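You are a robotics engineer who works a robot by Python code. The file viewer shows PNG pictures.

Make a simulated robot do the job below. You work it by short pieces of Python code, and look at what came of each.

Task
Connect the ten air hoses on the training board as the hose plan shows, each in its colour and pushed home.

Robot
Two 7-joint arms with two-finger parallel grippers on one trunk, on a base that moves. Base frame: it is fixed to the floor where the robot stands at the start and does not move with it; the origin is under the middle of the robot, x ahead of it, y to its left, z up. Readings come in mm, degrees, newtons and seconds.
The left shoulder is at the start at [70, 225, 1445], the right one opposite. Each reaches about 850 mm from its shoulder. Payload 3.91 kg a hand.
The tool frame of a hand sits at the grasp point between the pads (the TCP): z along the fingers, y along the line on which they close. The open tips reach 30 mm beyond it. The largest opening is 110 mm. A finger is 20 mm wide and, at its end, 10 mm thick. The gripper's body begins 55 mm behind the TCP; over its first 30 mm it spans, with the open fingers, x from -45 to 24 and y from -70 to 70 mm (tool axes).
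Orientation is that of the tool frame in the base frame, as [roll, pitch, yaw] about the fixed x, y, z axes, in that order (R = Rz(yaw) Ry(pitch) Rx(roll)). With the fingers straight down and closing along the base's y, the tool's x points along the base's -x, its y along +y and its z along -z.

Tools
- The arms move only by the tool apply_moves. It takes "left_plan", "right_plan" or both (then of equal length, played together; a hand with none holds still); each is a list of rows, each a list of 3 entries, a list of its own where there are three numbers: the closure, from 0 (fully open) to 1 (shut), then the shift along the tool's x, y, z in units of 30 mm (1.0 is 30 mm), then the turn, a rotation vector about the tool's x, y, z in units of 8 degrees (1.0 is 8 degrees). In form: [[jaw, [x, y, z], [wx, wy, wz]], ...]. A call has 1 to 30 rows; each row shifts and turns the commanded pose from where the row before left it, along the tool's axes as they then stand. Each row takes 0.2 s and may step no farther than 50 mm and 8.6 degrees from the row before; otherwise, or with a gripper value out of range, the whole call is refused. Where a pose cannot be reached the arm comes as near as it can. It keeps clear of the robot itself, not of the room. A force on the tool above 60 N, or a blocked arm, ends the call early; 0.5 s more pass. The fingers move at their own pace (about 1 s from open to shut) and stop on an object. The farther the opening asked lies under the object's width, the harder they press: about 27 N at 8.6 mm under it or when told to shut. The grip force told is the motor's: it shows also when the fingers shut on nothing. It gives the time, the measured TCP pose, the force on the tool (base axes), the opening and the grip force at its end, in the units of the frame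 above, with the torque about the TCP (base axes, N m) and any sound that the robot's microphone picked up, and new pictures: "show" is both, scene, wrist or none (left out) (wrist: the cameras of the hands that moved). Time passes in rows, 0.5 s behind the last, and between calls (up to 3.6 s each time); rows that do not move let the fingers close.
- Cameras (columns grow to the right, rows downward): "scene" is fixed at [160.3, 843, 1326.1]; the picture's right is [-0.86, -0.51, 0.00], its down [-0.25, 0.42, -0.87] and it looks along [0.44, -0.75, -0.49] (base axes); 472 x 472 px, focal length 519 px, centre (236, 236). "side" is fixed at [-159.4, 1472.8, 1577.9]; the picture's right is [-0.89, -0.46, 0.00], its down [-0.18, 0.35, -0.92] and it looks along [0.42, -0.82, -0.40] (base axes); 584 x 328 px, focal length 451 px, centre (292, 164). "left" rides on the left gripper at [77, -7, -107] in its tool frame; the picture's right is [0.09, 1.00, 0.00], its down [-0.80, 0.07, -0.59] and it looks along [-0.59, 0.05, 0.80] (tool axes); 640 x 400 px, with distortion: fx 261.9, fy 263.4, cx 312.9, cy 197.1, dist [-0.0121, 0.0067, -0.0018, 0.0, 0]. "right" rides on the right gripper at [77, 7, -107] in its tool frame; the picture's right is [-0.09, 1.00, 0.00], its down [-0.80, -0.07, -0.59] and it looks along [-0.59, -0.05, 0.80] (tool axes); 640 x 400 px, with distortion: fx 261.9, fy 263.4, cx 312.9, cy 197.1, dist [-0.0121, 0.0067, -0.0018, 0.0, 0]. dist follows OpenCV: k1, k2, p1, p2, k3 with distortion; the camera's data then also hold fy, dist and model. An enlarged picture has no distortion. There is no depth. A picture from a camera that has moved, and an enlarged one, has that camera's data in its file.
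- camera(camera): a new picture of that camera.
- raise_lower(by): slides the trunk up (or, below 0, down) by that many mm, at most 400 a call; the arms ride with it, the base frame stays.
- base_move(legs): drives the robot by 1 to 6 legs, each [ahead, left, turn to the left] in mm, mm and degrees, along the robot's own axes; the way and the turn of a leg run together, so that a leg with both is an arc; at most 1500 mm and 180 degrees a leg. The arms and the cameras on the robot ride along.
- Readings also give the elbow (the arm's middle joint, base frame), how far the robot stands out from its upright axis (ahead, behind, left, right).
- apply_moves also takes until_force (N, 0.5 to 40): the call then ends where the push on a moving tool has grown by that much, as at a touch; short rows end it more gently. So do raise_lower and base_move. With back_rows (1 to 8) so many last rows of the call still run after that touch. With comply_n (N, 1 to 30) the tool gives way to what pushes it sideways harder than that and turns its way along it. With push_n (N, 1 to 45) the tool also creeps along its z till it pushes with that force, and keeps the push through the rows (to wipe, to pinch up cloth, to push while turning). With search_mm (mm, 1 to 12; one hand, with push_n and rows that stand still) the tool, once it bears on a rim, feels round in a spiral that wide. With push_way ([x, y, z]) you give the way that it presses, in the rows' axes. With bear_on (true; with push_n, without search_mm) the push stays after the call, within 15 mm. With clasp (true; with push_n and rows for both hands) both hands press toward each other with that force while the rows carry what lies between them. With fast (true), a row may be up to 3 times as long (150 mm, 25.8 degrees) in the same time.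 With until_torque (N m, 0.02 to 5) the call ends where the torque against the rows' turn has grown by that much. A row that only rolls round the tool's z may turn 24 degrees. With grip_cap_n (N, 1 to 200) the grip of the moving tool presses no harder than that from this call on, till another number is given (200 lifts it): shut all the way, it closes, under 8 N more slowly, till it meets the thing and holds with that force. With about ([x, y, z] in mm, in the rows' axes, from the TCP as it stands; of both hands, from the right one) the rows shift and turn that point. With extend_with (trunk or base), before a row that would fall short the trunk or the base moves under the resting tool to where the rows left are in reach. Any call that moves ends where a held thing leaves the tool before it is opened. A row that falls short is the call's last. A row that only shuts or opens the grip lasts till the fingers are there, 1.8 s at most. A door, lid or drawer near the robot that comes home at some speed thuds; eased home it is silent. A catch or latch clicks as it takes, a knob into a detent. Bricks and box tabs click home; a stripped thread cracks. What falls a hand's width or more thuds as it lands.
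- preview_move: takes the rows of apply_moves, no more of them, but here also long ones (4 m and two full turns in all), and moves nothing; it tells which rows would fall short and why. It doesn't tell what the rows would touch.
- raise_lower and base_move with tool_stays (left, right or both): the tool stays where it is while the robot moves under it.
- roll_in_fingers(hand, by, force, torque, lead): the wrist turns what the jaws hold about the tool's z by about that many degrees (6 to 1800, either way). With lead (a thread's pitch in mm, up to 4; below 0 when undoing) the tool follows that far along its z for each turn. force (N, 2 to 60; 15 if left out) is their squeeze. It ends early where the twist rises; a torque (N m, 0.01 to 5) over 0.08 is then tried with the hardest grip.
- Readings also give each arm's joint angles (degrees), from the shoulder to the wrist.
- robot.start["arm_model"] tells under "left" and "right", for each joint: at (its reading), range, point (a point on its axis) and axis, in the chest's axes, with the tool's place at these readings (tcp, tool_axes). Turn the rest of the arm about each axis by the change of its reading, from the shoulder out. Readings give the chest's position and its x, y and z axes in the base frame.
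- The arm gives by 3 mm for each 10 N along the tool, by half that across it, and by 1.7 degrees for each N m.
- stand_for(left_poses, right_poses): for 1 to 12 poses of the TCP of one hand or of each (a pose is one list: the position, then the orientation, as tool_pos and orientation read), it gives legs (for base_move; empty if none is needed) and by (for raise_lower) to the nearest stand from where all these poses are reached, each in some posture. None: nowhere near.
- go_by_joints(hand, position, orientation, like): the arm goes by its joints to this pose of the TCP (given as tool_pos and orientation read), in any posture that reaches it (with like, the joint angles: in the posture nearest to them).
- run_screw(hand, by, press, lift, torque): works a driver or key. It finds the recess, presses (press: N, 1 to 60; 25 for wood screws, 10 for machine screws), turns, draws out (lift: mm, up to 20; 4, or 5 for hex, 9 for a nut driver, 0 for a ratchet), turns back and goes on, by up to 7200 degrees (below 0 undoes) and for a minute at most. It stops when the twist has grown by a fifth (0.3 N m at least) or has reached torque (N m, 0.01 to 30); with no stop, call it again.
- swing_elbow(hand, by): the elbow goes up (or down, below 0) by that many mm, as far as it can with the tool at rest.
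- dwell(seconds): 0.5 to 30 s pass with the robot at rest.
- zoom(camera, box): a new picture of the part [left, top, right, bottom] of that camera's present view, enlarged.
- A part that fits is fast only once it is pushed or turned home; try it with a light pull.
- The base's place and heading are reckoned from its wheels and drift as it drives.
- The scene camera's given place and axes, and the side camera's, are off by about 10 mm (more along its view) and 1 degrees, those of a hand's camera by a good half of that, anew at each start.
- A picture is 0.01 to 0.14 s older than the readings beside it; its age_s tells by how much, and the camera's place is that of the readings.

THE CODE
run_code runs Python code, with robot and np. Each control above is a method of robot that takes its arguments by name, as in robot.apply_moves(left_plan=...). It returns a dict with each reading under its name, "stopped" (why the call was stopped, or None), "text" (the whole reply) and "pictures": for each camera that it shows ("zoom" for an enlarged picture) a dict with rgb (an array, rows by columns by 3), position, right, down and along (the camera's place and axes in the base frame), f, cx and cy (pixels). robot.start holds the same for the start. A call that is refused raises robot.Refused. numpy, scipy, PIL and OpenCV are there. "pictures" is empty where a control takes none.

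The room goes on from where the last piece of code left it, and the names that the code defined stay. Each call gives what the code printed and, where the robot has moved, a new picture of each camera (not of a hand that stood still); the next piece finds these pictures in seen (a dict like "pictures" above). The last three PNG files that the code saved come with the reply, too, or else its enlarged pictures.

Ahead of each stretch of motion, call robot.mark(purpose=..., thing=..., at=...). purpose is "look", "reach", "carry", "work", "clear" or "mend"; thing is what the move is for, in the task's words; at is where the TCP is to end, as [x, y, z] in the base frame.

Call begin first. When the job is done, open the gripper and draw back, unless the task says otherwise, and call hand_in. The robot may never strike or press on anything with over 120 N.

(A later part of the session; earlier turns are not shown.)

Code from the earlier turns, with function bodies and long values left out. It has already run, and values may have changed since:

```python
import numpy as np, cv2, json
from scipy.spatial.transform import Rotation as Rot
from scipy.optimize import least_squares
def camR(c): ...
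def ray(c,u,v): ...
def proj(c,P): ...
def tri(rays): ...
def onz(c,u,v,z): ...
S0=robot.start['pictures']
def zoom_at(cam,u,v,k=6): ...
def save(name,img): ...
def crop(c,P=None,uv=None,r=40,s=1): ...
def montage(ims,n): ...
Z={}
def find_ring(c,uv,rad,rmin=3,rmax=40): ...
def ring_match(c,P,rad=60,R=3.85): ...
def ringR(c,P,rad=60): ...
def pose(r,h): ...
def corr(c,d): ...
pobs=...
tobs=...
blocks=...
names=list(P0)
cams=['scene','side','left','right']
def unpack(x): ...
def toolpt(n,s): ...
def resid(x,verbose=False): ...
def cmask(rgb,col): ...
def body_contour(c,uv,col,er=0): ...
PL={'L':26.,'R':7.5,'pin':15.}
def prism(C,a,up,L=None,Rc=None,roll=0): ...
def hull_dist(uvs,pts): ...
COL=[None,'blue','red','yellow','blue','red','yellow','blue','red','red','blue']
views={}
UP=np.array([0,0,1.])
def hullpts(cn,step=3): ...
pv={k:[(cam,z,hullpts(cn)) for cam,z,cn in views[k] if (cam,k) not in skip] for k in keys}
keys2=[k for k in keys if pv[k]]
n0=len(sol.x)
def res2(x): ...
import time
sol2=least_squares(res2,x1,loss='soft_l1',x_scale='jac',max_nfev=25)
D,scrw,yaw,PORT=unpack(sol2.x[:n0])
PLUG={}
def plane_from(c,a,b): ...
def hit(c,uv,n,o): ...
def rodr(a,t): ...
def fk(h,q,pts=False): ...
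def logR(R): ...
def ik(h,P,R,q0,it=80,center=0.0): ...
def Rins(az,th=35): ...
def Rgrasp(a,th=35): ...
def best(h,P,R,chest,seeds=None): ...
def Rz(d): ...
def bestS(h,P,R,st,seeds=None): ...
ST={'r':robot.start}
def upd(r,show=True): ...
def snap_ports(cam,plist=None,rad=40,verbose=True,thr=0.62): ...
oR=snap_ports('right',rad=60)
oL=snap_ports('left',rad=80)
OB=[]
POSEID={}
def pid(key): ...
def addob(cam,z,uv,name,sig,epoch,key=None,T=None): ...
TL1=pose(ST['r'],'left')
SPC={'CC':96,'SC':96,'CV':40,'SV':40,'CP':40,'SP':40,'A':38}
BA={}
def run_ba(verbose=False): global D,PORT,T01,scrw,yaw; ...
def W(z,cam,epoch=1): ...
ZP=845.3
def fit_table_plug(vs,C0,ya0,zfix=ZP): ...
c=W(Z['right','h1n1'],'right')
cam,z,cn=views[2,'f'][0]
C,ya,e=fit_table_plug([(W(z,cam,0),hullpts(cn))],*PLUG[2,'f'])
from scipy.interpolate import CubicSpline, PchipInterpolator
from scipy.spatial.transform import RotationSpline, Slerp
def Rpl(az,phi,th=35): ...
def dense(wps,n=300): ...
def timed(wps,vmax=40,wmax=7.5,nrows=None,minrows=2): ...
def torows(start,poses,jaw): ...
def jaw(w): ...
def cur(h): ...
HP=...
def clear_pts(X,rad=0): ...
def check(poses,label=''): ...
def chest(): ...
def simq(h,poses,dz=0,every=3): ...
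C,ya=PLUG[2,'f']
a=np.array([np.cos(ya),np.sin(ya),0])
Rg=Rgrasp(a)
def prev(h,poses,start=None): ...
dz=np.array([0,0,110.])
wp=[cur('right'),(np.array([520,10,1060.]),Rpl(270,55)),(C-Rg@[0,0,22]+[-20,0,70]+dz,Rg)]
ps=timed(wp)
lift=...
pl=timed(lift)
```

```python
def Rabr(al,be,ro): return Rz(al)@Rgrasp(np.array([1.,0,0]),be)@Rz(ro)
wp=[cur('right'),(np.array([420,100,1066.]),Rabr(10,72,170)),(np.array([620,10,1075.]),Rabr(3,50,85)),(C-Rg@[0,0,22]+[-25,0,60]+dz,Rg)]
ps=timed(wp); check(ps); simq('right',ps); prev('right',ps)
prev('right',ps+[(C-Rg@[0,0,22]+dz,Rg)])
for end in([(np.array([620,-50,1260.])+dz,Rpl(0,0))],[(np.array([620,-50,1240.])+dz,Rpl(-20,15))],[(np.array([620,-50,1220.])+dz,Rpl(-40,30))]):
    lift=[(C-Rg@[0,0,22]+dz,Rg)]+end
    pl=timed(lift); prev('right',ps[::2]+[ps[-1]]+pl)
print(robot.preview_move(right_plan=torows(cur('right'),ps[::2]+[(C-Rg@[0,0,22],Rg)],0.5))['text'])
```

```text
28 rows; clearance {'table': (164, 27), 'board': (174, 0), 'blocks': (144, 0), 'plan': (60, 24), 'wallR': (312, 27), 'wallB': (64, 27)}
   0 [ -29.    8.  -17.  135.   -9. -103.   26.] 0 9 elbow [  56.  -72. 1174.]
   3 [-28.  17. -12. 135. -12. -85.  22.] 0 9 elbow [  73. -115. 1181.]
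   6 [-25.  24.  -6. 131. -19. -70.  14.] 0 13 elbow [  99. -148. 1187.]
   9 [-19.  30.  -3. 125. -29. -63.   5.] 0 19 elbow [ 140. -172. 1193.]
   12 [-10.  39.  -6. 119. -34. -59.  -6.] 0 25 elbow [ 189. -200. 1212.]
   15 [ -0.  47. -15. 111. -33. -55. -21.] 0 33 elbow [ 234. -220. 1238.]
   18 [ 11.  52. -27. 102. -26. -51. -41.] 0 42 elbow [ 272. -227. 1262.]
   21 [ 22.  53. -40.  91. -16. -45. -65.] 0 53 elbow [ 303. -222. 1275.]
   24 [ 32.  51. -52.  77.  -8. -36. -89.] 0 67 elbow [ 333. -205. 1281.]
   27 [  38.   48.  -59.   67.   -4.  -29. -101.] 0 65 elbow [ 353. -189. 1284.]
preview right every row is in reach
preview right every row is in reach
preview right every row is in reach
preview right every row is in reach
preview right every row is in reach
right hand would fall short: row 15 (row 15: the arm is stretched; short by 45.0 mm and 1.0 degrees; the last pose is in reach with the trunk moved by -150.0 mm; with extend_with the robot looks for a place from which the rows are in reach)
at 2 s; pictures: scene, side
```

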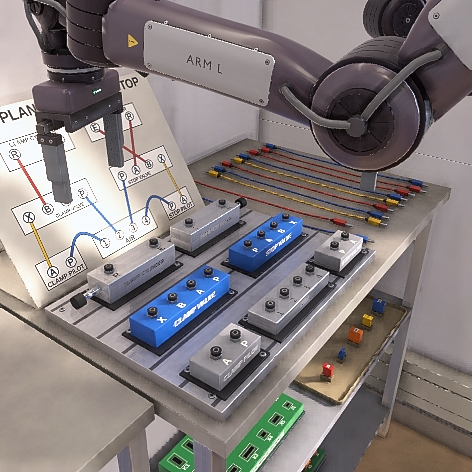

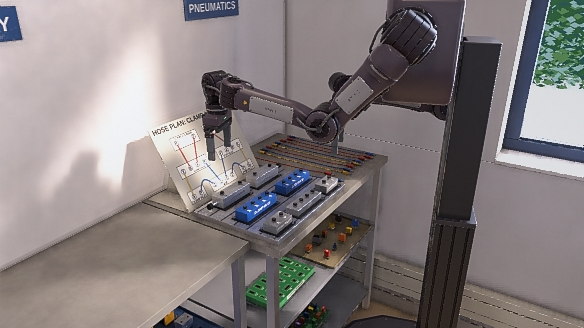

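```python
def plan2(wl=None,wr=None,vmax=40,wmax=7.5,minrows=2):
    n=max([len(timed(w,vmax,wmax,minrows=minrows)) for w in(wl,wr) if w])
    return [timed(w,vmax,wmax,nrows=n) if w else None for w in(wl,wr)]
JAW={'left':0.,'right':0.}
def run(pl=None,pr=None,jl=None,jr=None,show=None,quiet=False,**kw):
    n=len(pl or pr); st={h:cur(h) for h in JAW}; rows={}
    for h,p,j in(('left',pl,jl),('right',pr,jr)):
        if p:
            j=JAW[h] if j is None else j; rows[h]=torows(st[h],p,j); JAW[h]=rows[h][-1][0]
    assert n<=30,n
    if show: kw['show']=show
    return upd(robot.apply_moves(**{h+'_plan':v for h,v in rows.items()},**kw),not quiet)
wl=[cur('left'),(np.array([520,120,1010.])+dz,Rins(125))]
pl,pr=plan2(wl,wp); check(pl,'L'); check([(p-dz,R) for p,R in pl[-1:]],'L low'); check([(p-dz,R) for p,R in pr[-1:]],'R low')
r=robot.preview_move(left_plan=torows(cur('left'),pl,.5),right_plan=torows(cur('right'),pr,.5)); print(r['text'])
if 'fall short' not in r['text']:
    robot.mark(purpose='reach',thing='red air hose',at=list(C-Rg@[0,0,22]))
    run(pl,pr,jaw(40),jaw(26))
    if not ST['r']['stopped']: upd(robot.raise_lower(by=-110))
```

```text
L 28 rows; clearance {'table': (223, 0), 'board': (207, 0), 'blocks': (167, 0), 'plan': (203, 0), 'wallR': (490, 27), 'wallB': (255, 0)}
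L low 1 rows; clearance {'table': (141, 0), 'board': (125, 0), 'blocks': (90, 0), 'plan': (223, 0), 'wallR': (490, 0), 'wallB': (346, 0)}
R low 1 rows; clearance {'table': (54, 0), 'board': (84, 0), 'blocks': (102, 0), 'plan': (31, 0), 'wallR': (312, 0), 'wallB': (64, 0)}
left hand would fall short: row 4, 5, 6, 7, 8, 9, 10, 11, 12, 13, 14, 15, 16, 17, 18, 19, 20, 21, 22, 23, 24, 25, 26, 27, 28 (row 4: the arm would meet the robot's body; short by 9.0 mm and 2.0 degrees; another posture of the arm reaches the last pose; with extend_with the robot looks for a place from which the rows are in reach)
at 2 s; pictures: scene, side
```

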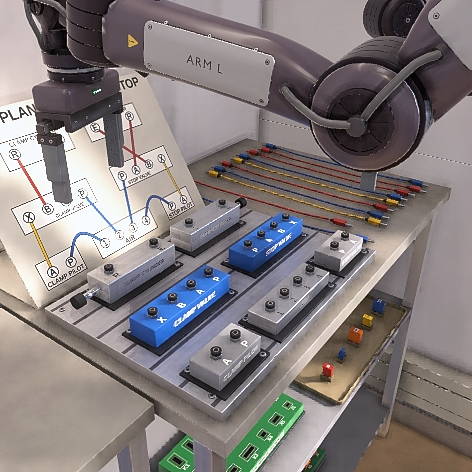

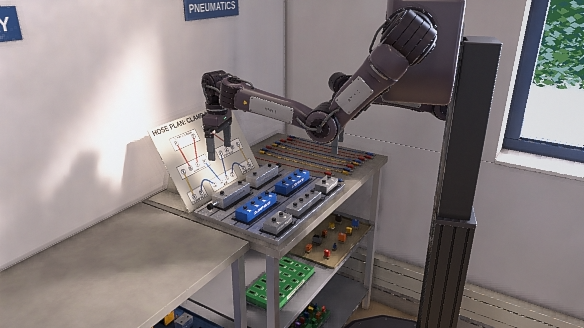

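```python
simq('left',pl,every=4)
for name,mid,end in(('a',(np.array([620,380,1100.]),Rins(165,25)),(np.array([520,120,1120.]),Rins(125))),
                ('b',(np.array([600,400,1095.]),Rins(160,30)),(np.array([520,120,1120.]),Rins(130))),
                ('c',(np.array([580,400,1095.]),Rins(175,30)),(np.array([520,150,1120.]),Rins(140)))):
    p=timed([cur('left'),mid,end],nrows=28); print(name); prev('left',p)
simq('left',p,every=4)
```

```text
0 [  36.   -9.   -6.   67.  -17. -104.   26.] 0 11 elbow [ 275.  418. 1216.]
   4 [  29.  -12.   -9.   77.  -16. -102.   19.] 0 11 elbow [ 248.  399. 1198.]
   8 [  22.  -14.  -13.   84.  -14. -100.   10.] 0 9 elbow [ 221.  381. 1184.]
   12 [ 17. -16. -17.  90. -11. -96.   1.] 0 7 elbow [ 196.  365. 1175.]
   16 [ 12. -17. -22.  94. -10. -92.  -8.] 0 6 elbow [ 174.  349. 1171.]
   20 [  7. -20. -25.  96. -12. -88. -14.] 0 3 elbow [ 153.  333. 1170.]
   24 [  4. -22. -27.  97. -19. -83. -17.] 0 1 elbow [ 138.  319. 1171.]
   27 [  3. -22. -27.  96. -28. -81. -13.] 0 1 elbow [ 137.  317. 1172.]
a
preview left every row is in reach
b
preview left every row is in reach
c
preview left every row is in reach
   0 [  35.   -9.   -6.   68.  -17. -103.   26.] 0 12 elbow [ 273.  420. 1214.]
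   4 [ 24.  -6.  -9.  84. -18. -97.  22.] 0 17 elbow [ 225.  423. 1182.]
   8 [ 14.  -2. -11.  96. -21. -86.  20.] 0 21 elbow [ 175.  433. 1160.]
   12 [  6.  -1. -11. 105. -28. -77.  18.] 0 22 elbow [ 132.  433. 1149.]
   16 [  4.  -3. -15. 107. -36. -76.  19.] 0 20 elbow [ 123.  418. 1147.]
   20 [  6.  -5. -22. 106. -41. -77.  23.] 0 18 elbow [ 133.  406. 1150.]
   24 [  9.  -7. -30. 102. -43. -77.  27.] 0 16 elbow [ 152.  398. 1155.]
   27 [ 12.  -7. -34. 100. -45. -76.  31.] 0 16 elbow [ 166.  396. 1159.]
at 2 s; pictures: scene, side
```

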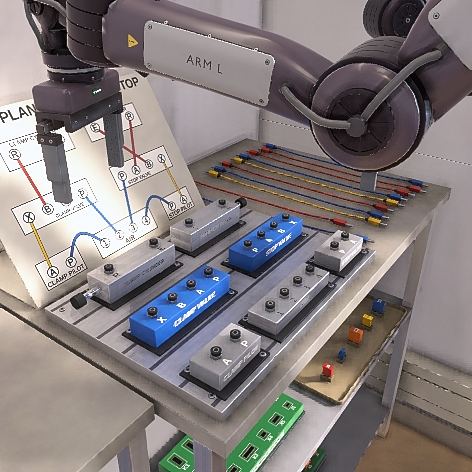

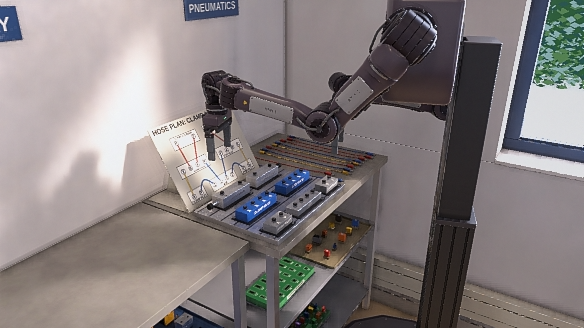

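```python
def ok(pl=None,pr=None):
    kw={}
    if pl: kw['left_plan']=torows(cur('left'),pl,.5)
    if pr: kw['right_plan']=torows(cur('right'),pr,.5)
    t=robot.preview_move(**kw)['text']
    if 'fall short' in t: print('PREVIEW:',t); return False
    return True
wl=[cur('left'),(np.array([610,370,1100.]),Rins(163,27)),(np.array([525,130,1120.]),Rins(125))]
pl,pr=plan2(wl,wp)
if ok(pl,pr):
    robot.mark(purpose='reach',thing='red air hose',at=list(C-Rg@[0,0,22]))
    run(pl,pr,jaw(40),jaw(26))
    if not ST['r']['stopped']: upd(robot.raise_lower(by=-110))
```

```text
t 9.5 stopped: None
  left [523.6, 128.7, 1119.1] [179.8, 35.1, 124.9] F [-0.6, 0.2, 0.6] w 40.4 gf 0.0 q [24.1, -6.9, -34.3, 90.5, -72.8, -64.1, 47.7] elb [221.8, 408.3, 1178.8]
  right [808.5, -60.7, 1029.0] [-179.8, -55.0, -2.7] F [-0.3, -0.6, 0.1] w 25.9 gf 0.0 q [37.3, 48.1, -57.7, 68.7, -3.7, -29.7, -102.0] elb [347.6, -193.1, 1281.2]
  chest [61.2, 191.8, 1445.2] base [57.5, 193.4, 11.9] {"left joints allow a turn about the tool's z of": [310.0, 0.0], "right joints allow a turn about the tool's z of": [250.0, -130.0]}
t 11.4 stopped: None
  left [523.3, 128.5, 1010.9] [179.8, 34.9, 124.7] F [0.5, 0.7, 0.6] w 40.4 gf 0.2 q [24.5, -6.6, -34.8, 90.4, -72.6, -63.6, 48.1] elb [223.6, 412.1, 1072.8]
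  right [808.7, -61.5, 920.1] [-179.8, -55.0, -2.7] F [0.0, 0.1, -0.2] w 25.9 gf 0.0 q [37.0, 47.9, -57.3, 68.5, -3.6, -29.6, -102.3] elb [345.9, -194.5, 1169.8]
  chest [61.2, 191.3, 1334.9] base [57.5, 193.4, 11.9] {}
at 11 s; pictures: scene, right, left, side
```

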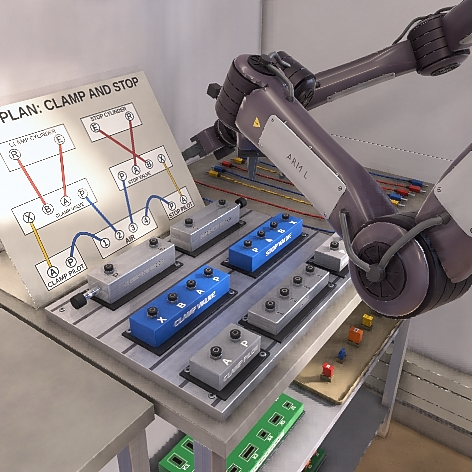

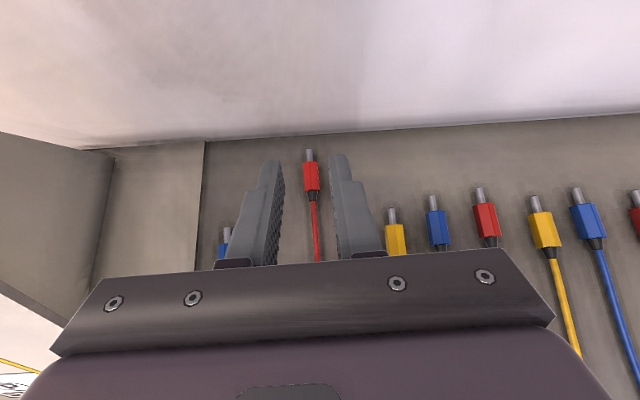

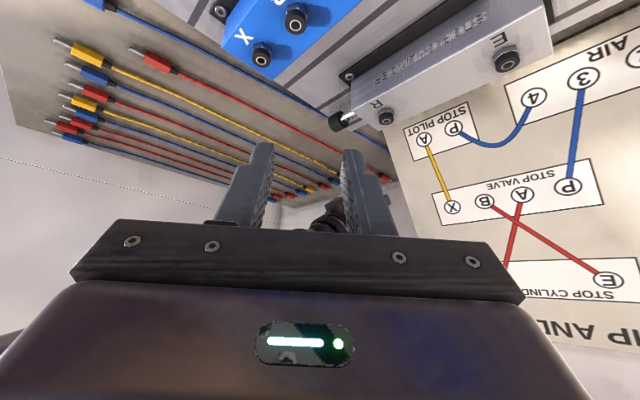

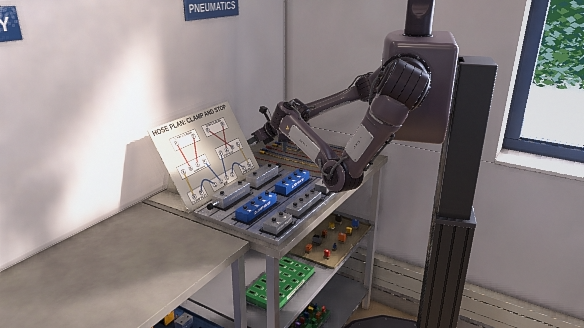

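```python
def camnow(cam):
    return W(robot.camera(camera=cam)['pictures'][cam],cam)
def zoomP(cam,P,k=6,c=None):
    c=c or camnow(cam); return W(zoom_at(cam,*proj(c,P),k=k),cam)
def draw_plug(c,C,a,up,roll=30,col=(0,255,0),img=None):
    im=c['rgb'].copy() if img is None else img
    V=proj(c,prism(C,a,up,roll=roll))
    for i in range(6):
        for p,q in((i,(i+1)%6),(6+i,6+(i+1)%6),(i,6+i)): cv2.line(im,tuple((V[p]*16).astype(int)),tuple((V[q]*16).astype(int)),col,1,cv2.LINE_AA,4)
    for s in(26,-20):
        u=proj(c,C+a*s); cv2.circle(im,tuple((u*16).astype(int)),32,col,-1,cv2.LINE_AA,4)
    return im
def meas_table(k,cam='right',c=None):
    C,ya=PLUG[k]; z=zoomP(cam,C,c=c); cn=body_contour(z,proj(z,C),COL[k[0]])
    C2,ya2,e=fit_table_plug([(z,hullpts(cn))],C,ya)
    print(k,'was',C,np.degrees(ya).round(1),'now',C2,np.degrees(ya2).round(1),'rms %.2f'%e)
    a=np.array([np.cos(ya2),np.sin(ya2),0])*(1 if k[1]=='f' else -1)
    return C2,ya2,draw_plug(z,C2,a,UP)
c=camnow('right'); res={k:meas_table((k,'f'),c=c) for k in(2,4,5,6,7)}
save('a.png',montage([res[2][2],res[5][2]],2))
o=snap_ports('left',['SV_X','SV_B','SC_R','SC_E'])
for n,z,u,s in o: addob('left',z,u,n,0.5,1,('left',2))
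run_ba(); print(BA['pn'])
```

```text
(2, 'f') was [851.28 -60.8  845.3 ] -2.4 now [852.4  -62.45 845.3 ] -2.7 rms 0.79
(4, 'f') was [ 799.46 -148.38  845.3 ] -4.5 now [ 799.06 -150.15  845.3 ] -5.4 rms 0.72
(5, 'f') was [ 800.75 -184.76  845.3 ] -4.8 now [ 799.97 -186.33  845.3 ] -5.3 rms 0.71
(6, 'f') was [ 789.74 -221.61  845.3 ] -4.6 now [ 787.86 -222.93  845.3 ] -5.5 rms 0.54
(7, 'f') was [ 791.81 -252.96  845.3 ] -4.9 now [ 789.83 -254.19  845.3 ] -5.5 rms 0.75
left SV_X [-17.8   5.4] 0.84 | left SV_B [-20.9   7.8] 0.86 | left SC_R [-17.9   4.1] 0.80 | left SC_E [-27.3   8.8] 0.74 | 
BA rms 0.49 max 2.3 T01 [-1.15  0.28 -0.18] yaw 4.91
[[-0.1   0.2   0.38  0.04  0.03 -0.13]
 [-0.16 -0.12 -0.32 -0.01  0.01 -0.04]
 [ 0.88 -0.19  0.08 -0.07 -0.02  0.24]
 [-0.19 -0.09  0.02  0.05 -0.03  0.02]
 [ 0.62  1.53 -0.18  0.03 -0.02  0.07]]
at 11 s; pictures: a.png
```

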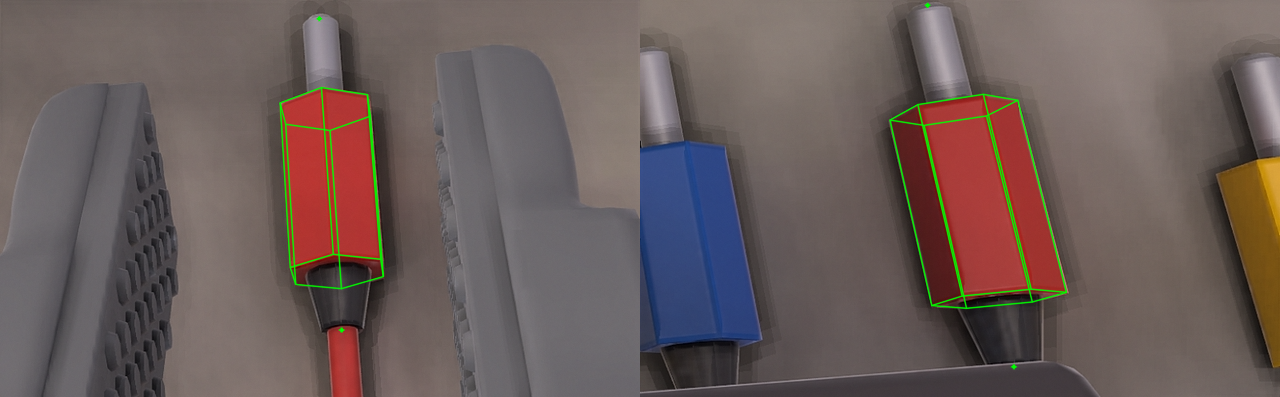

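```python
for k in res: PLUG[k,'f']=res[k][:2]
CT=np.array([-6.9,0,26.6])   # plug centre in the tool frame for a table grasp
def grasp_pose(k,th=35):
    C,ya=PLUG[k]; a=np.array([np.cos(ya),np.sin(ya),0])*(1 if k[1]=='f' else -1); R=Rgrasp(a,th)
    p=np.array([np.sin(np.radians(th)),0,np.cos(np.radians(th))]); u=np.array([p[2],0,-p[0]])
    ct=np.array([-10,0,30.])-1.0*p+4.5*u
    return C-R@ct,R
Pg,Rg=grasp_pose((2,'f'))
pr=timed([cur('right'),(Pg+[-3,0,22],Rg),(Pg,Rg)],vmax=16); check(pr)
if ok(pr=pr):
    robot.mark(purpose='reach',thing='red air hose, first plug',at=list(Pg))
    run(pr=pr); print(Pg)
    c=camnow('right'); C2,ya2,im=meas_table((2,'f'),c=c); p,R=cur('right'); print('in tool',R.T@(C2-p)); save('a.png',im)
```

```text
6 rows; clearance {'table': (2, 5), 'board': (69, 5), 'blocks': (102, 5), 'plan': (28, 3), 'wallR': (311, 0), 'wallB': (37, 4)}
t 12.9 stopped: None
  left [522.7, 130.2, 1010.6] [179.8, 34.9, 124.7] F [-1.0, 0.2, -0.3] w 40.4 gf 0.1 q [24.5, -6.5, -34.9, 90.3, -72.4, -63.6, 48.0] elb [223.6, 412.1, 1072.8]
  right [834.8, -60.5, 865.2] [-179.8, -55.0, -2.7] F [-1.9, -0.3, 2.2] w 26.1 gf 0.1 q [40.7, 36.5, -60.4, 47.6, 0.1, -19.9, -105.6] elb [372.6, -139.3, 1152.0]
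  chest [61.2, 191.7, 1334.9] base [57.5, 193.4, 11.9] {"right joints allow a turn about the tool's z of": [360.0, -130.0]}
[834.58 -61.6  866.2 ]
(2, 'f') was [852.4  -62.45 845.3 ] -2.7 now [852.03 -63.9  845.3 ] -2.8 rms 0.76
in tool [-6.34  2.67 25.64]
at 13 s; pictures: scene, right, side, a.png
```

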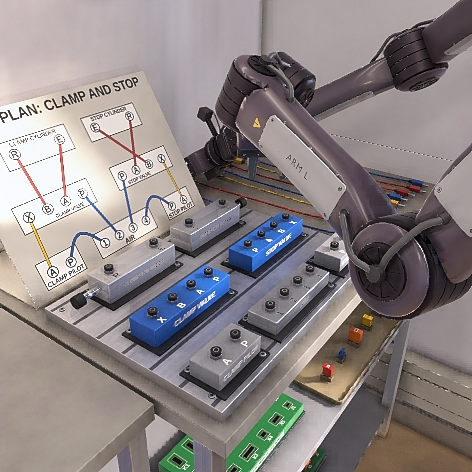

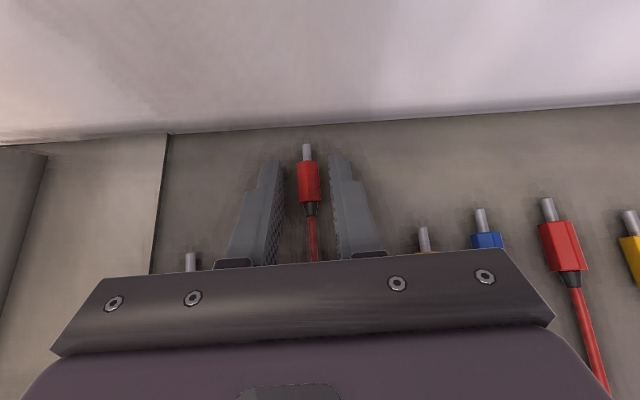

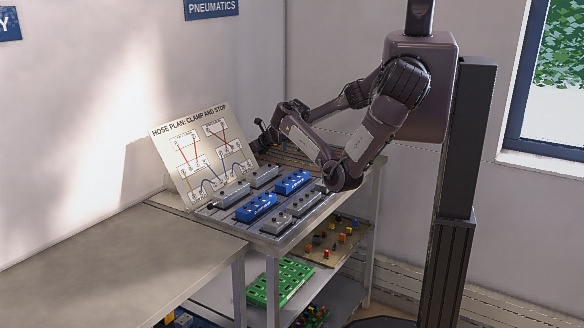

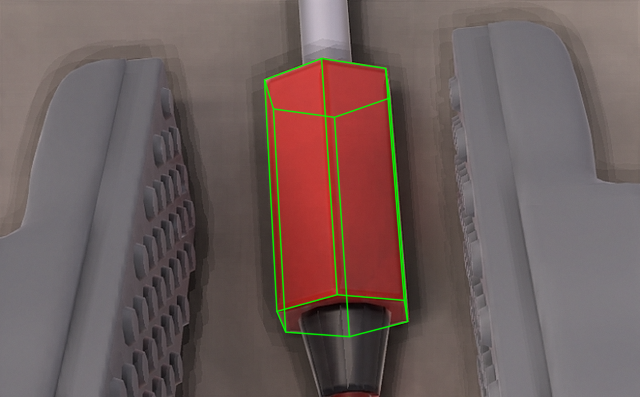

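```python
u=np.array([0.819,0,-0.574])
d=(np.array([0,2.5,0])+0.7*u)/30
r=upd(robot.apply_moves(right_plan=[[jaw(18),d.tolist(),[0,0,0]],[1.0,[0,0,0],[0,0,0]]])); JAW['right']=1.0
def toolcam(z,h,r=None):
    """calibrated hand camera expressed in the tool frame (free of reading noise)"""
    n={'left':dict(position=[77,-7,-107.]),'right':dict(position=[77,7,-107.])}
    c=dict(z); c.update(TC[h]); return corr(c,D[h])
TC={}
for h in('left','right'):
    p,R=pose(robot.start,h); c=S0[h]; TC[h]={'position':R.T@(c['position']-p),**{k:R.T@c[k] for k in('right','down','along')}}
    p,R=cur(h); c=robot.camera(camera=h)['pictures'][h]; print(h,TC[h],R.T@(c['position']-p),R.T@c['along'])
```

```text
t 13.9 stopped: None
  left [522.9, 130.1, 1010.7] [179.8, 34.9, 124.7] F [-0.7, 0.4, -0.2] w 40.4 gf 0.0 q [24.5, -6.5, -34.9, 90.4, -72.4, -63.6, 48.0] elb [223.6, 412.1, 1072.8]
  right [834.8, -64.9, 866.6] [-179.8, -54.8, -2.8] F [-0.4, -0.2, 0.8] w 12.6 gf 26.9 q [40.8, 36.7, -60.3, 47.4, -0.2, -19.6, -105.5] elb [372.6, -139.3, 1152.0]
  chest [61.4, 191.7, 1334.9] base [57.5, 193.4, 11.9] {"right joints allow a turn about the tool's z of": [360.0, -130.0]}
left {'position': array([  77.67,   -5.4 , -105.73]), 'right': array([ 0.09,  1.  , -0.  ]), 'down': array([-0.8 ,  0.07, -0.6 ]), 'along': array([-0.59,  0.05,  0.8 ])} [  75.93   -7.32 -105.42] [-0.59  0.05  0.8 ]
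right {'position': array([  77.59,    7.19, -106.05]), 'right': array([-0.09,  1.  ,  0.  ]), 'down': array([-0.8 , -0.07, -0.59]), 'along': array([-0.59, -0.05,  0.8 ])} [  76.78    5.63 -106.63] [-0.59 -0.05  0.8 ]
at 14 s; pictures: scene, right, side
```

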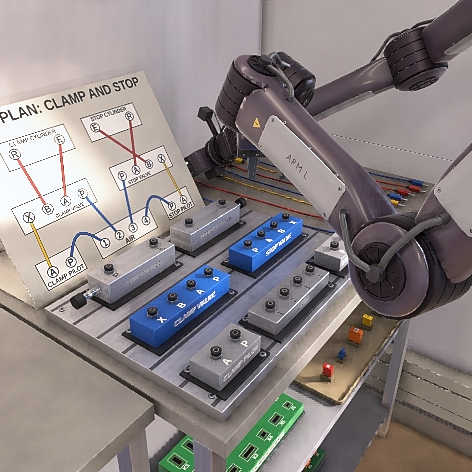

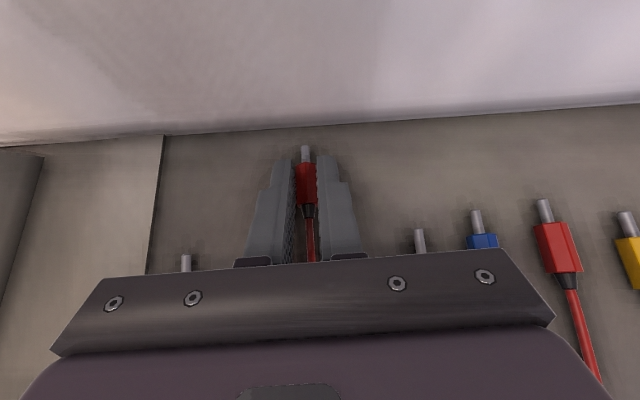

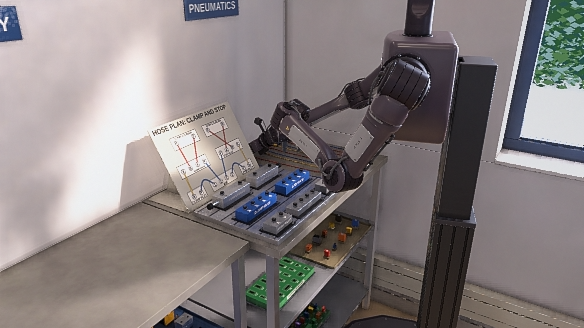

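```python
print([o['t'] for o in OB if o['pid']==POSEID['left',2]][0],[o['R'][2] for o in OB if o['pid']==POSEID['left',2]][0].round(4))
for i in range(2):
    rr=robot.camera(camera='left'); c=rr['pictures']['left']; print(c['position'],c['along'].round(4).tolist(),rr.keys())
print(seen['right']['position'],robot.camera(camera='right')['pictures']['right']['position'],r['pictures'].keys())
for h in('left','right'):
    p,R=pose(robot.start,h); c=S0[h]; print([ (R.T@c[k]).round(4).tolist() for k in('right','down','along')])
    p,R=cur(h); c=robot.camera(camera=h)['pictures'][h]; print([ (R.T@c[k]).round(4).tolist() for k in('right','down','along')])
z=zoom_at('right',306,185); save('a.png',z['rgb'])
```

```text
[ 446.7  226.4 1054.1] [ 0.59 -0.75 -0.32]
[ 446.8  226.5 1053.7] [0.5852, -0.7451, -0.32] dict_keys(['stopped', 'text', 'taken', 'pictures'])
[ 446.8  226.5 1053.7] [0.5852, -0.7451, -0.32] dict_keys(['stopped', 'text', 'taken', 'pictures'])
[791.7 -68.8 990.8] [791.7 -68.8 990.8] dict_keys([])
[[0.0879, 0.9961, -0.0001], [-0.7995, 0.0706, -0.5964], [-0.5941, 0.0525, 0.8026]]
[[0.0909, 0.9958, 0.0], [-0.8003, 0.0731, -0.595], [-0.5925, 0.0541, 0.8037]]
[[-0.0876, 0.9961, 0.0007], [-0.8011, -0.07, -0.5944], [-0.5921, -0.0526, 0.8042]]
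[[-0.0887, 0.9961, -0.0001], [-0.8017, -0.0715, -0.5934], [-0.5911, -0.0524, 0.8049]]
at 14 s; pictures: a.png
```

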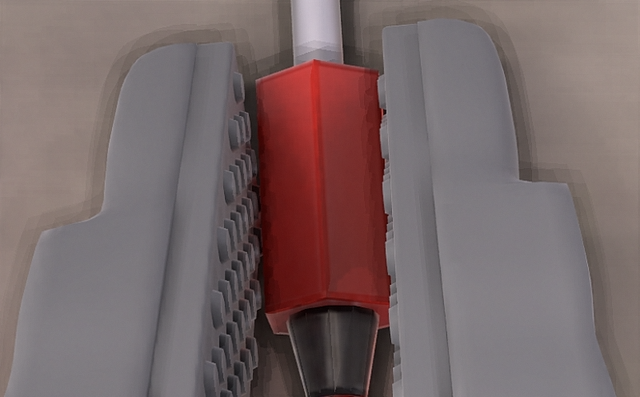

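```python
def mount(h):
    s=-1 if h=='left' else 1; Rr=Rz(5*s); b=np.radians(36.45)
    return dict(position=Rr@[77.3,0,-106.7],right=Rr@[0,1,0],down=Rr@[-np.cos(b),0,-np.sin(b)],along=Rr@[-np.sin(b),0,np.cos(b)])
TC={h:mount(h) for h in('left','right')}
def tool_from(c,h):
    R=camR(c).T@camR(TC[h]); return np.array(c['position'])-R@TC[h]['position'],R
def cur(h): return tool_from(robot.camera(camera=h)['pictures'][h],h)
for h in TC: print(h,cur(h)[0],pose(ST['r'],h)[0],tool_from(S0[h],h)[0],pose(robot.start,h)[0])
T0={h:tool_from(S0[h],h) for h in TC}; T1L=tool_from(oL[0][1],'left')
for o in OB:
    if o['T'] is not None:
        cn=cams[o['cam']]; o['T']=T0[cn] if cn in T0 else (T0['left'] if o['ep']==0 else T1L)
run_ba(True)
PL.update(rp=2.5,tip=26.,rt=1.7,ch=0.9,rb0=3.9,rb1=2.6,lb=19.6)
def model_edges(c,C,a,up,roll,held=False,PLx=None):
    q=PLx or PL; o=c['position']; a=a/np.linalg.norm(a); V=prism(C,a,up,q['L'],q['R'],roll); F,B=V[:6],V[6:]; out=[]
    vis=[]
    for i in range(6):
        m=(F[i]+F[(i+1)%6]+B[i]+B[(i+1)%6])/4; vis.append((m-C)@(o-m)>0)
    fv=a@(o-F[0])>0; bv=a@(o-B[0])<0
    def seg(p,r,n,tag,ts=None):
        for t in (ts if ts is not None else (np.arange(n)+.5)/n): out.append((p+(r-p)*t,r-p,tag))
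    for i in range(6):
        j=(i+1)%6
        if vis[i] or fv: seg(F[i],F[j],5,'f%d'%i)
        if vis[i] or bv: seg(B[i],B[j],5,'b%d'%i)
        if vis[i] and vis[i-1]: seg(F[i],B[i],8,'m%d'%i)
        elif (vis[i] or vis[i-1]) and not held: seg(F[i],B[i],10,'s%d'%i)
    s=np.cross(a,o-C); s/=np.linalg.norm(s); w=np.cross(s,a)   # w towards camera
    for sg in(-1,1):
        seg(C+a*(q['L']/2+3)+sg*s*q['rp'],C+a*(q['tip']-q['ch']-.3)+sg*s*q['rp'],10,'p%d'%sg)
        seg(C-a*(q['L']/2+3)+sg*s*(q['rb0']+(q['rb1']-q['rb0'])*3/(q['lb']-q['L']/2)),C-a*(q['lb']-.7)+sg*s*q['rb1'],4,'k%d'%sg)
    for t in np.radians([-40,-20,0,20,40]):
        e=np.cos(t)*w*(-1 if fv else 1)+np.sin(t)*s; out.append((C+a*q['tip']+q['rt']*e,np.cross(a,e),'t'))
        e=np.cos(t)*w+np.sin(t)*s
    return out
from scipy.ndimage import map_coordinates
def edge_search(c,E,rng):
    if '_lab' not in c: c['_lab']=cv2.GaussianBlur(cv2.cvtColor(c['rgb'],cv2.COLOR_RGB2LAB).astype(np.float32),(0,0),0.8)
    X=np.array([e[0] for e in E]); T=np.array([e[1] for e in E]); u=proj(c,X); t=proj(c,X+0.01*T/np.linalg.norm(T,axis=1)[:,None])-u
    t/=np.linalg.norm(t,axis=1)[:,None]+1e-12; n=np.c_[-t[:,1],t[:,0]]
    k=np.arange(-rng-1,rng+1.01,0.5); g=0
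    for off in(-1.5,0,1.5):
        pts=u[:,None,:]+off*t[:,None,:]+k[None,:,None]*n[:,None,:]
        g=g+np.stack([map_coordinates(c['_lab'][...,ch],[pts[...,1],pts[...,0]],order=1,mode='nearest') for ch in range(3)],-1)/3
    G=np.linalg.norm(g[:,4:]-g[:,:-4],axis=2); kk=k[2:-2]
    Gw=np.minimum(G,40)*np.exp(-0.5*(kk/(0.8*rng))**2)+0.02*G
    j=np.argmax(Gw,1); d=np.zeros(len(E))
    for i in range(len(E)):
        jj=j[i]
        while jj+1<len(kk) and G[i,jj+1]>G[i,jj]: jj+=1
        while jj>0 and G[i,jj-1]>G[i,jj]: jj-=1
        lo,hi=max(jj-3,0),min(jj+4,len(kk)); ww=np.maximum(G[i,lo:hi]-0.6*G[i,jj],0)+1e-9; d[i]=(ww*kk[lo:hi]).sum()/ww.sum(); j[i]=jj
    st=G[np.arange(len(E)),j]; H,Wd=c['rgb'].shape[:2]
    good=(st>5)&(u[:,0]>3)&(u[:,1]>3)&(u[:,0]<Wd-4)&(u[:,1]<H-4)&(np.abs(d)<rng-0.6)
    return u+d[:,None]*n,n,good
def frame(a,up):
    a=a/np.linalg.norm(a); s=np.cross(up,a); s/=np.linalg.norm(s); return np.c_[a,s,np.cross(a,s)]
def fit_plug(cs,C,F,sig=(5,5,5,30,10,10),held=False,rngs=(10,6,4,3,3),prior=None):
    """F columns: axis, side, up (hex edge towards up). sig: priors along F's axes (mm, deg)"""
    C0,F0=prior or (C,F); sig=np.array(sig,float)
    for rng in rngs:
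        dat=[]
        for c in cs:
            E=model_edges(c,C,F[:,0],F[:,2],30,held); tg,n,good=edge_search(c,E,rng)
            X=np.array([e[0] for e in E]); dat.append((c,((X-C)@F)[good],tg[good],n[good]))
        def f(x):
            Fn=F@Rot.from_rotvec(np.radians(x[3:])).as_matrix(); Cn=C+F@x[:3]
            r=[(((proj(c,Cn+L@Fn.T)-tg)*n).sum(1)) for c,L,tg,n in dat if len(L)>1]
            return np.concatenate(r),np.r_[F0.T@(Cn-C0),np.degrees(Rot.from_matrix(F0.T@Fn).as_rotvec())]/sig
        x=np.zeros(6)
        for it in range(4):
            r0=f(x)[0]; w=1/np.sqrt(1+(r0/(0.3*rng+0.0))**2)/2.0
            s=least_squares(lambda x:np.r_[f(x)[0]*w,f(x)[1]],x,max_nfev=4); x=s.x
        C,F=C+F@x[:3],F@Rot.from_rotvec(np.radians(x[3:])).as_matrix()
    r0=f(x)[0]; sd=np.sqrt(np.diag(np.linalg.inv(s.jac.T@s.jac)))
    return C,F,dict(n=len(r0),inl=float((np.abs(r0)<1).mean().round(2)),med=float(np.median(np.abs(r0)).round(2)),sd=sd)
def overlay(c,C,F,held=False,img=None):
    im=c['rgb'].copy() if img is None else img
    for X,T,tag in model_edges(c,C,F[:,0],F[:,2],30,held):
        u=proj(c,X); cv2.circle(im,tuple((u*16).astype(int)),18,(0,255,0),-1,cv2.LINE_AA,4)
    return im
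def tshots(h,Ct,at):
    c0=corr({**S0[h],**TC[h]},D[h])
    return [toolcam(zoom_at(h,*proj(c0,Ct+at*s),k=kk),h) for s,kk in((5,4.8),)]
pt=np.array([np.sin(np.radians(35)),0,np.cos(np.radians(35))]); ut=np.array([pt[2],0,-pt[0]]); FT=frame(pt,ut)
cs=tshots('right',CT,pt)
Ch,Fh,info=fit_plug(cs,np.array([-6.3,0,26.3]),FT,sig=(3,1,3,5,3,3),held=True); print(Ch,Fh[:,0],np.degrees(Rot.from_matrix(FT.T@Fh).as_rotvec()),info)
p,R=cur('right'); print('world',p+R@Ch,R@Fh[:,0])
save('a.png',cv2.resize(overlay(cs[0],Ch,Fh,True),None,fx=1.6,fy=1.6,interpolation=cv2.INTER_CUBIC))
```

```text
left [ 523.61  128.6  1010.39] [ 522.9  130.1 1010.7] [ 605.73   99.73 1090.65] [ 606.1   98.3 1091.4]
right [834.9  -63.7  866.43] [834.8 -64.9 866.6] [ 275.15 -135.26 1059.18] [ 275.7 -135.6 1059.8]
BA rms 0.5 max 2.2 T01 [-1.17  0.05 -0.23] yaw 4.92
{'scene': array([ 0.88, -2.36, -6.91, -0.54, -0.36, -0.94]), 'side': array([-18.87,  -0.18, -41.62,  -0.19,   0.15,  -0.74]), 'left': array([ 4.03,  3.95, -2.69,  0.36, -0.42,  0.07]), 'right': array([ 3.01, -4.37,  3.75,  0.1 ,  0.34,  1.08])} [ 22.58 -63.03  45.95  25.18]
[[-0.07 -0.05  0.49  0.02  0.02 -0.13]
 [ 0.1   0.03 -0.16 -0.   -0.02 -0.03]
 [ 1.16 -0.13  0.16 -0.05 -0.05  0.2 ]
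 [ 0.22 -0.47 -0.07 -0.02 -0.04 -0.03]
 [-0.54  1.1   0.01  0.02  0.02  0.02]]
CC_E [645.09 288.16 906.43] CC_R [653.32 383.81 906.43] SC_R [629.32 104.87 906.48] SC_E [637.55 200.49 906.48] CV_P [526.28 306.39 900.75] CV_A [529.71 346.24 900.75] CV_B [533.14 386.09 900.75] CV_X [536.57 425.94 900.75] SV_X [507.16  83.14 900.77] SV_B [510.59 123.02 900.77] SV_A [514.02 162.9  900.77] SV_P [517.45 202.79 900.77] CP_P [420.28 403.92 897.09] CP_A [423.71 443.75 897.09] SP_A [392.86  84.98 897.09] SP_P [396.29 124.82 897.09] A4 [403.39 207.61 893.05] A3 [406.64 245.47 893.05] A2 [409.9  283.34 893.05] A1 [413.16 321.21 893.05] 
[-6.46 -0.02 25.66] [0.58 0.01 0.82] [ 0.87 -0.15 -0.79] {'n': 76, 'inl': 0.72, 'med': 0.4, 'sd': array([0.3 , 0.08, 0.74, 0.92, 0.73, 0.19])}
world [852.15 -64.44 846.37] [ 1.   -0.06 -0.  ]
at 14 s; pictures: a.png
```

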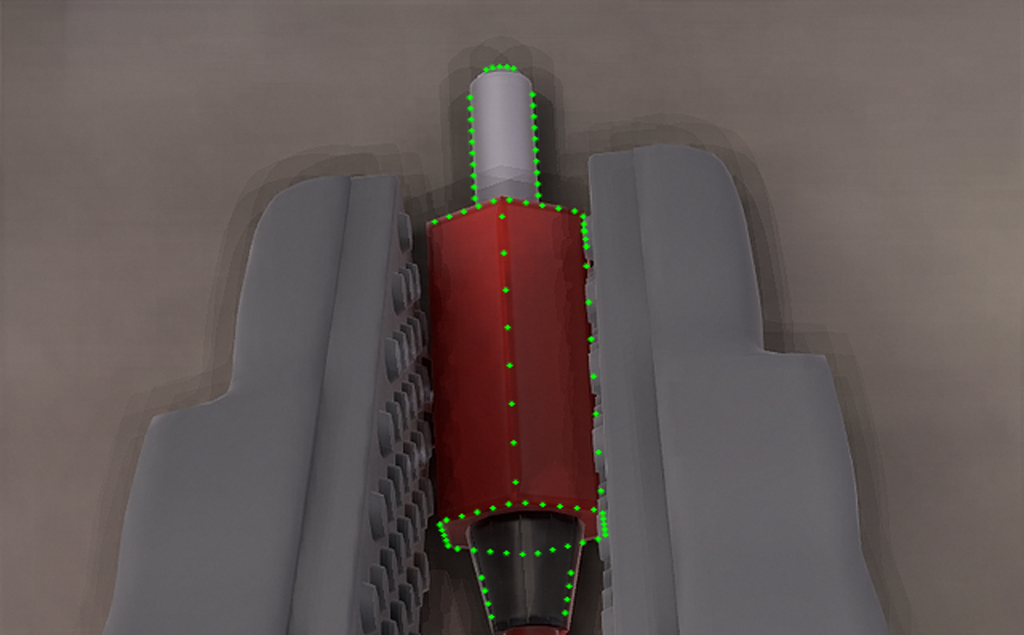

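```python
PL.update(L=24.,R=6.93,rp=2.42,rb0=4.2,rb1=2.75); ZP=846.
HELD={'right':(Ch,Fh)}
def at_plug(h,C,R,ct=None):
    ct=HELD[h][0] if ct is None else ct; return (np.array(C,float)-R@ct,R)
def slowtail(wps,tail,v1=40,v2=14):
    """one flowing path whose last `tail` mm are taken slowly"""
    Pd,Rd=dense(wps); L=np.r_[0,np.cumsum(np.linalg.norm(np.diff(Pd,axis=0),axis=1))]; rem=L[-1]-L[1:]
    v=np.interp(rem,[tail,tail+90],[v2,v1])
    d=np.maximum(np.diff(L)/v,np.degrees((Rd[:-1].inv()*Rd[1:]).magnitude())/7.5)+1e-9; s=np.r_[0,np.cumsum(d)]
    prof=lambda N:np.minimum(1,np.minimum((np.arange(N)+1)/3.2,(N-np.arange(N))/2.2))
    N=2
    while prof(N).sum()<s[-1]: N+=1
    u=np.minimum(np.cumsum(prof(N))/prof(N).sum()*s[-1],s[-1])
    return list(zip(np.c_[[np.interp(u,s,Pd[:,k]) for k in range(3)]].T,Slerp(s,Rd)(u).as_matrix()))
p,R=cur('right'); C=p+R@Ch
wr=[(p,R),at_plug('right',C+[-12,1,35],R),at_plug('right',[680,-50,1110],Rpl(-15,10)),at_plug('right',[625,-45,1250],Rpl(-20,15))]
pr=slowtail(wr,80); check(pr)
if ok(pr=pr):
    robot.mark(purpose='carry',thing='red air hose',at=list(pr[-1][0]))
    run(pr=pr,show='both')
    save('a.png',robot.camera(camera='left')['pictures']['left']['rgb'])
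```

```text
19 rows; clearance {'table': (14, 0), 'board': (71, 0), 'blocks': (108, 0), 'plan': (31, 1), 'wallR': (311, 1), 'wallB': (40, 0)}
t 18.4 stopped: None
  left [523.4, 129.4, 1010.4] [179.8, 34.9, 124.8] F [0.0, 0.2, 1.2] w 40.4 gf 0.0 q [24.5, -6.7, -34.7, 90.3, -72.7, -63.7, 48.0] elb [220.6, 409.9, 1073.2]
  right [612.3, -39.5, 1272.5] [179.8, -40.2, -19.6] F [-0.4, 0.3, 0.1] w 12.6 gf 26.8 q [151.4, 57.1, -130.7, 121.4, -84.2, -8.0, -4.3] elb [313.1, -233.6, 1481.9]
  chest [60.7, 190.9, 1335.7] base [57.5, 193.4, 11.9] {"right joints allow a turn about the tool's z of": [170.0, -170.0]}
at 20 s; pictures: scene, right, side, a.png
```

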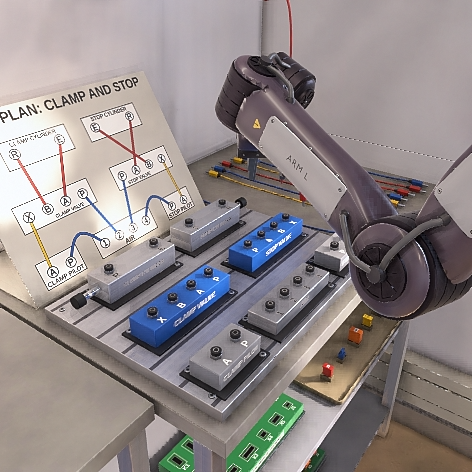

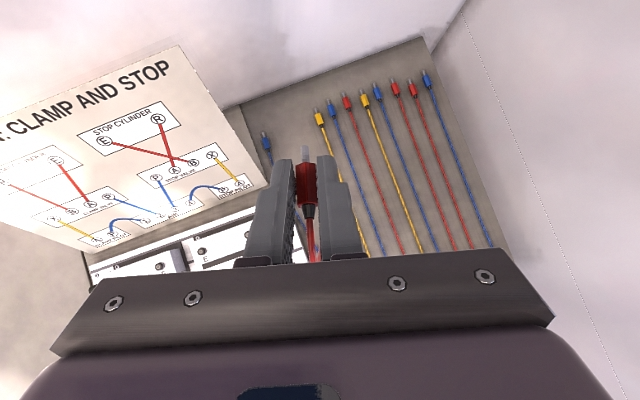

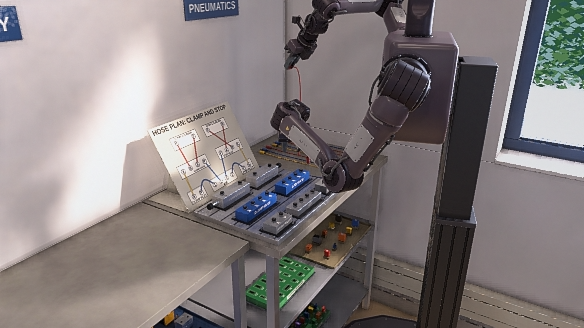

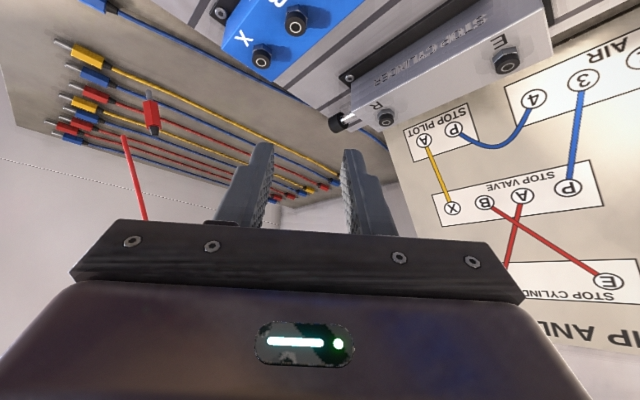

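```python
ims=[]
for i in range(6):
    rr=robot.camera(camera='left'); c=rr['pictures']['left']; print(rr['taken'],c['age_s'],rr['text']); ims.append(c['rgb'][40:240,40:280])
save('a.png',montage(ims,3))
save('b.png',robot.zoom(camera='side',box=[220,0,400,180])['pictures']['zoom']['rgb'])
```

```text
0.035 taken
 0.027 taken
 0.042 taken
 0.024 taken
 0.05 taken
 0.022 taken
at 28 s; pictures: a.png, b.png
```

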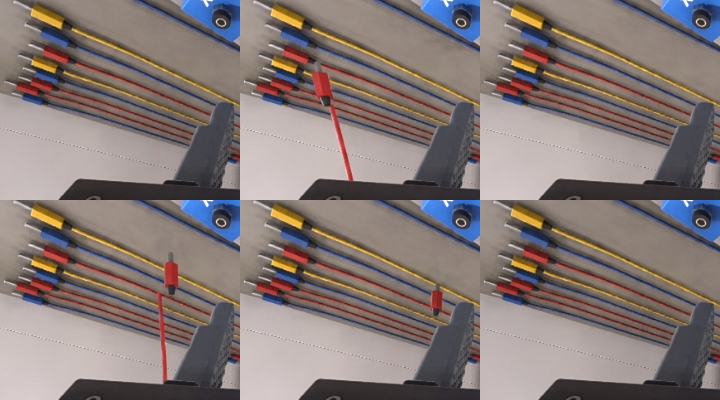

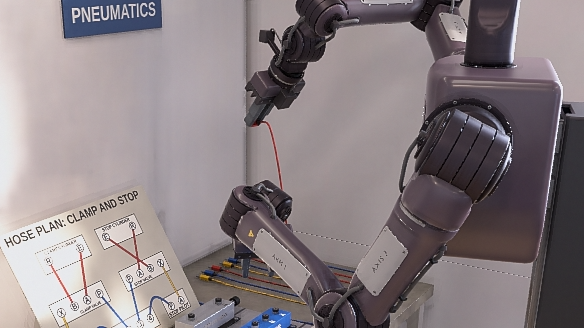

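```python
ims=[]
for i in range(9):
    rr=robot.camera(camera='left'); c=rr['pictures']['left']; ims.append(c['rgb'][0:260,0:420])
save('a.png',montage(ims,3))
rr=robot.camera(camera='side'); print(rr['text'])
```

```text
taken
at 38 s; pictures: a.png
```

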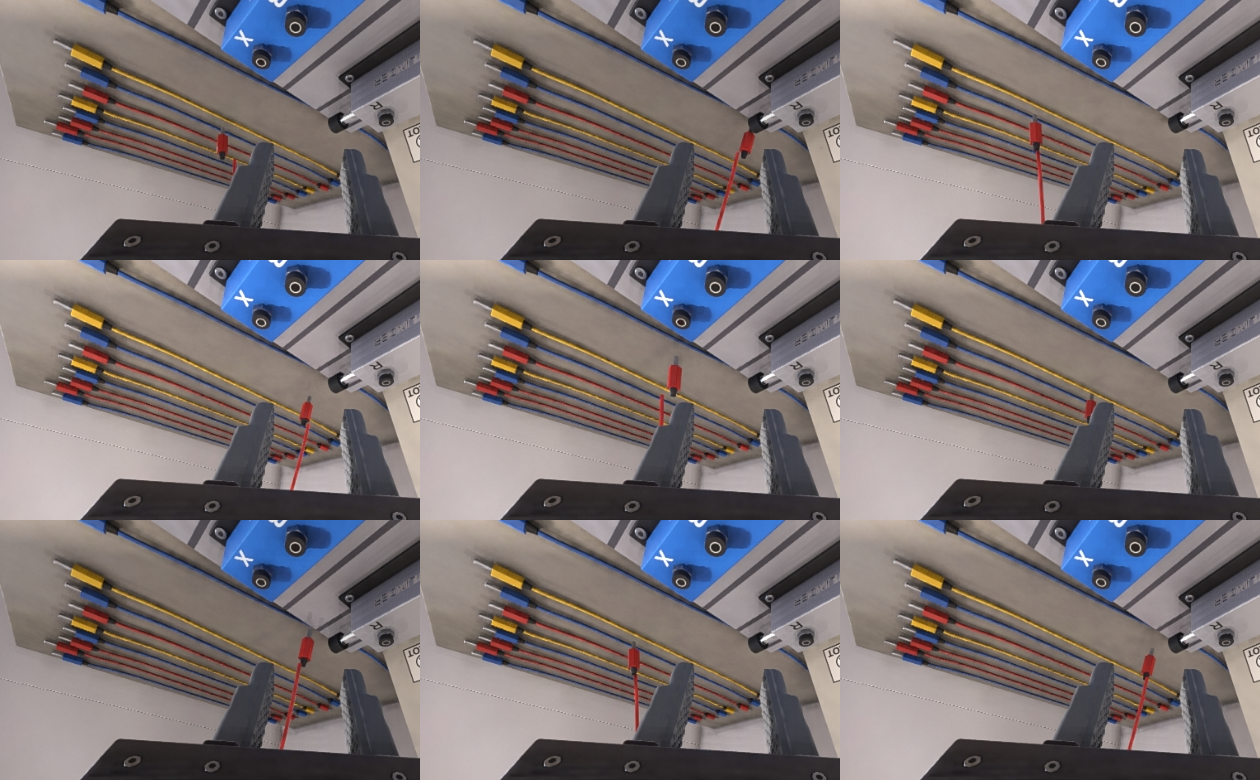

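```python
t0=time.time()
for i in range(2): r=robot.dwell(seconds=30)
upd(r); print(time.time()-t0)
ims=[]
for i in range(6):
    ims.append(zoom_at('left',265,135,k=4)['rgb'][:, 100:540])
save('a.png',montage(ims,3)); print(time.time()-t0)
```

```text
t 101.9 stopped: None
  left [523.4, 129.3, 1010.5] [179.9, 35.1, 124.9] F [-0.3, 0.3, -0.7] w 40.4 gf 0.0 q [24.5, -6.7, -34.7, 90.3, -72.7, -63.7, 48.0] elb [220.6, 409.9, 1073.2]
  right [612.4, -39.4, 1272.1] [179.8, -40.2, -19.6] F [-0.5, -0.1, 0.2] w 12.6 gf 27.0 q [151.3, 57.1, -130.7, 121.5, -84.2, -8.0, -4.2] elb [313.1, -233.6, 1481.9]
  chest [60.8, 190.8, 1335.8] base [57.5, 193.4, 11.9] {'left_mean force': [0.02, 0.01, -0.05], 'right_mean force': [0.03, -0.03, -0.26]}
57.25569200515747
62.42904806137085
at 102 s; pictures: scene, side, a.png
```

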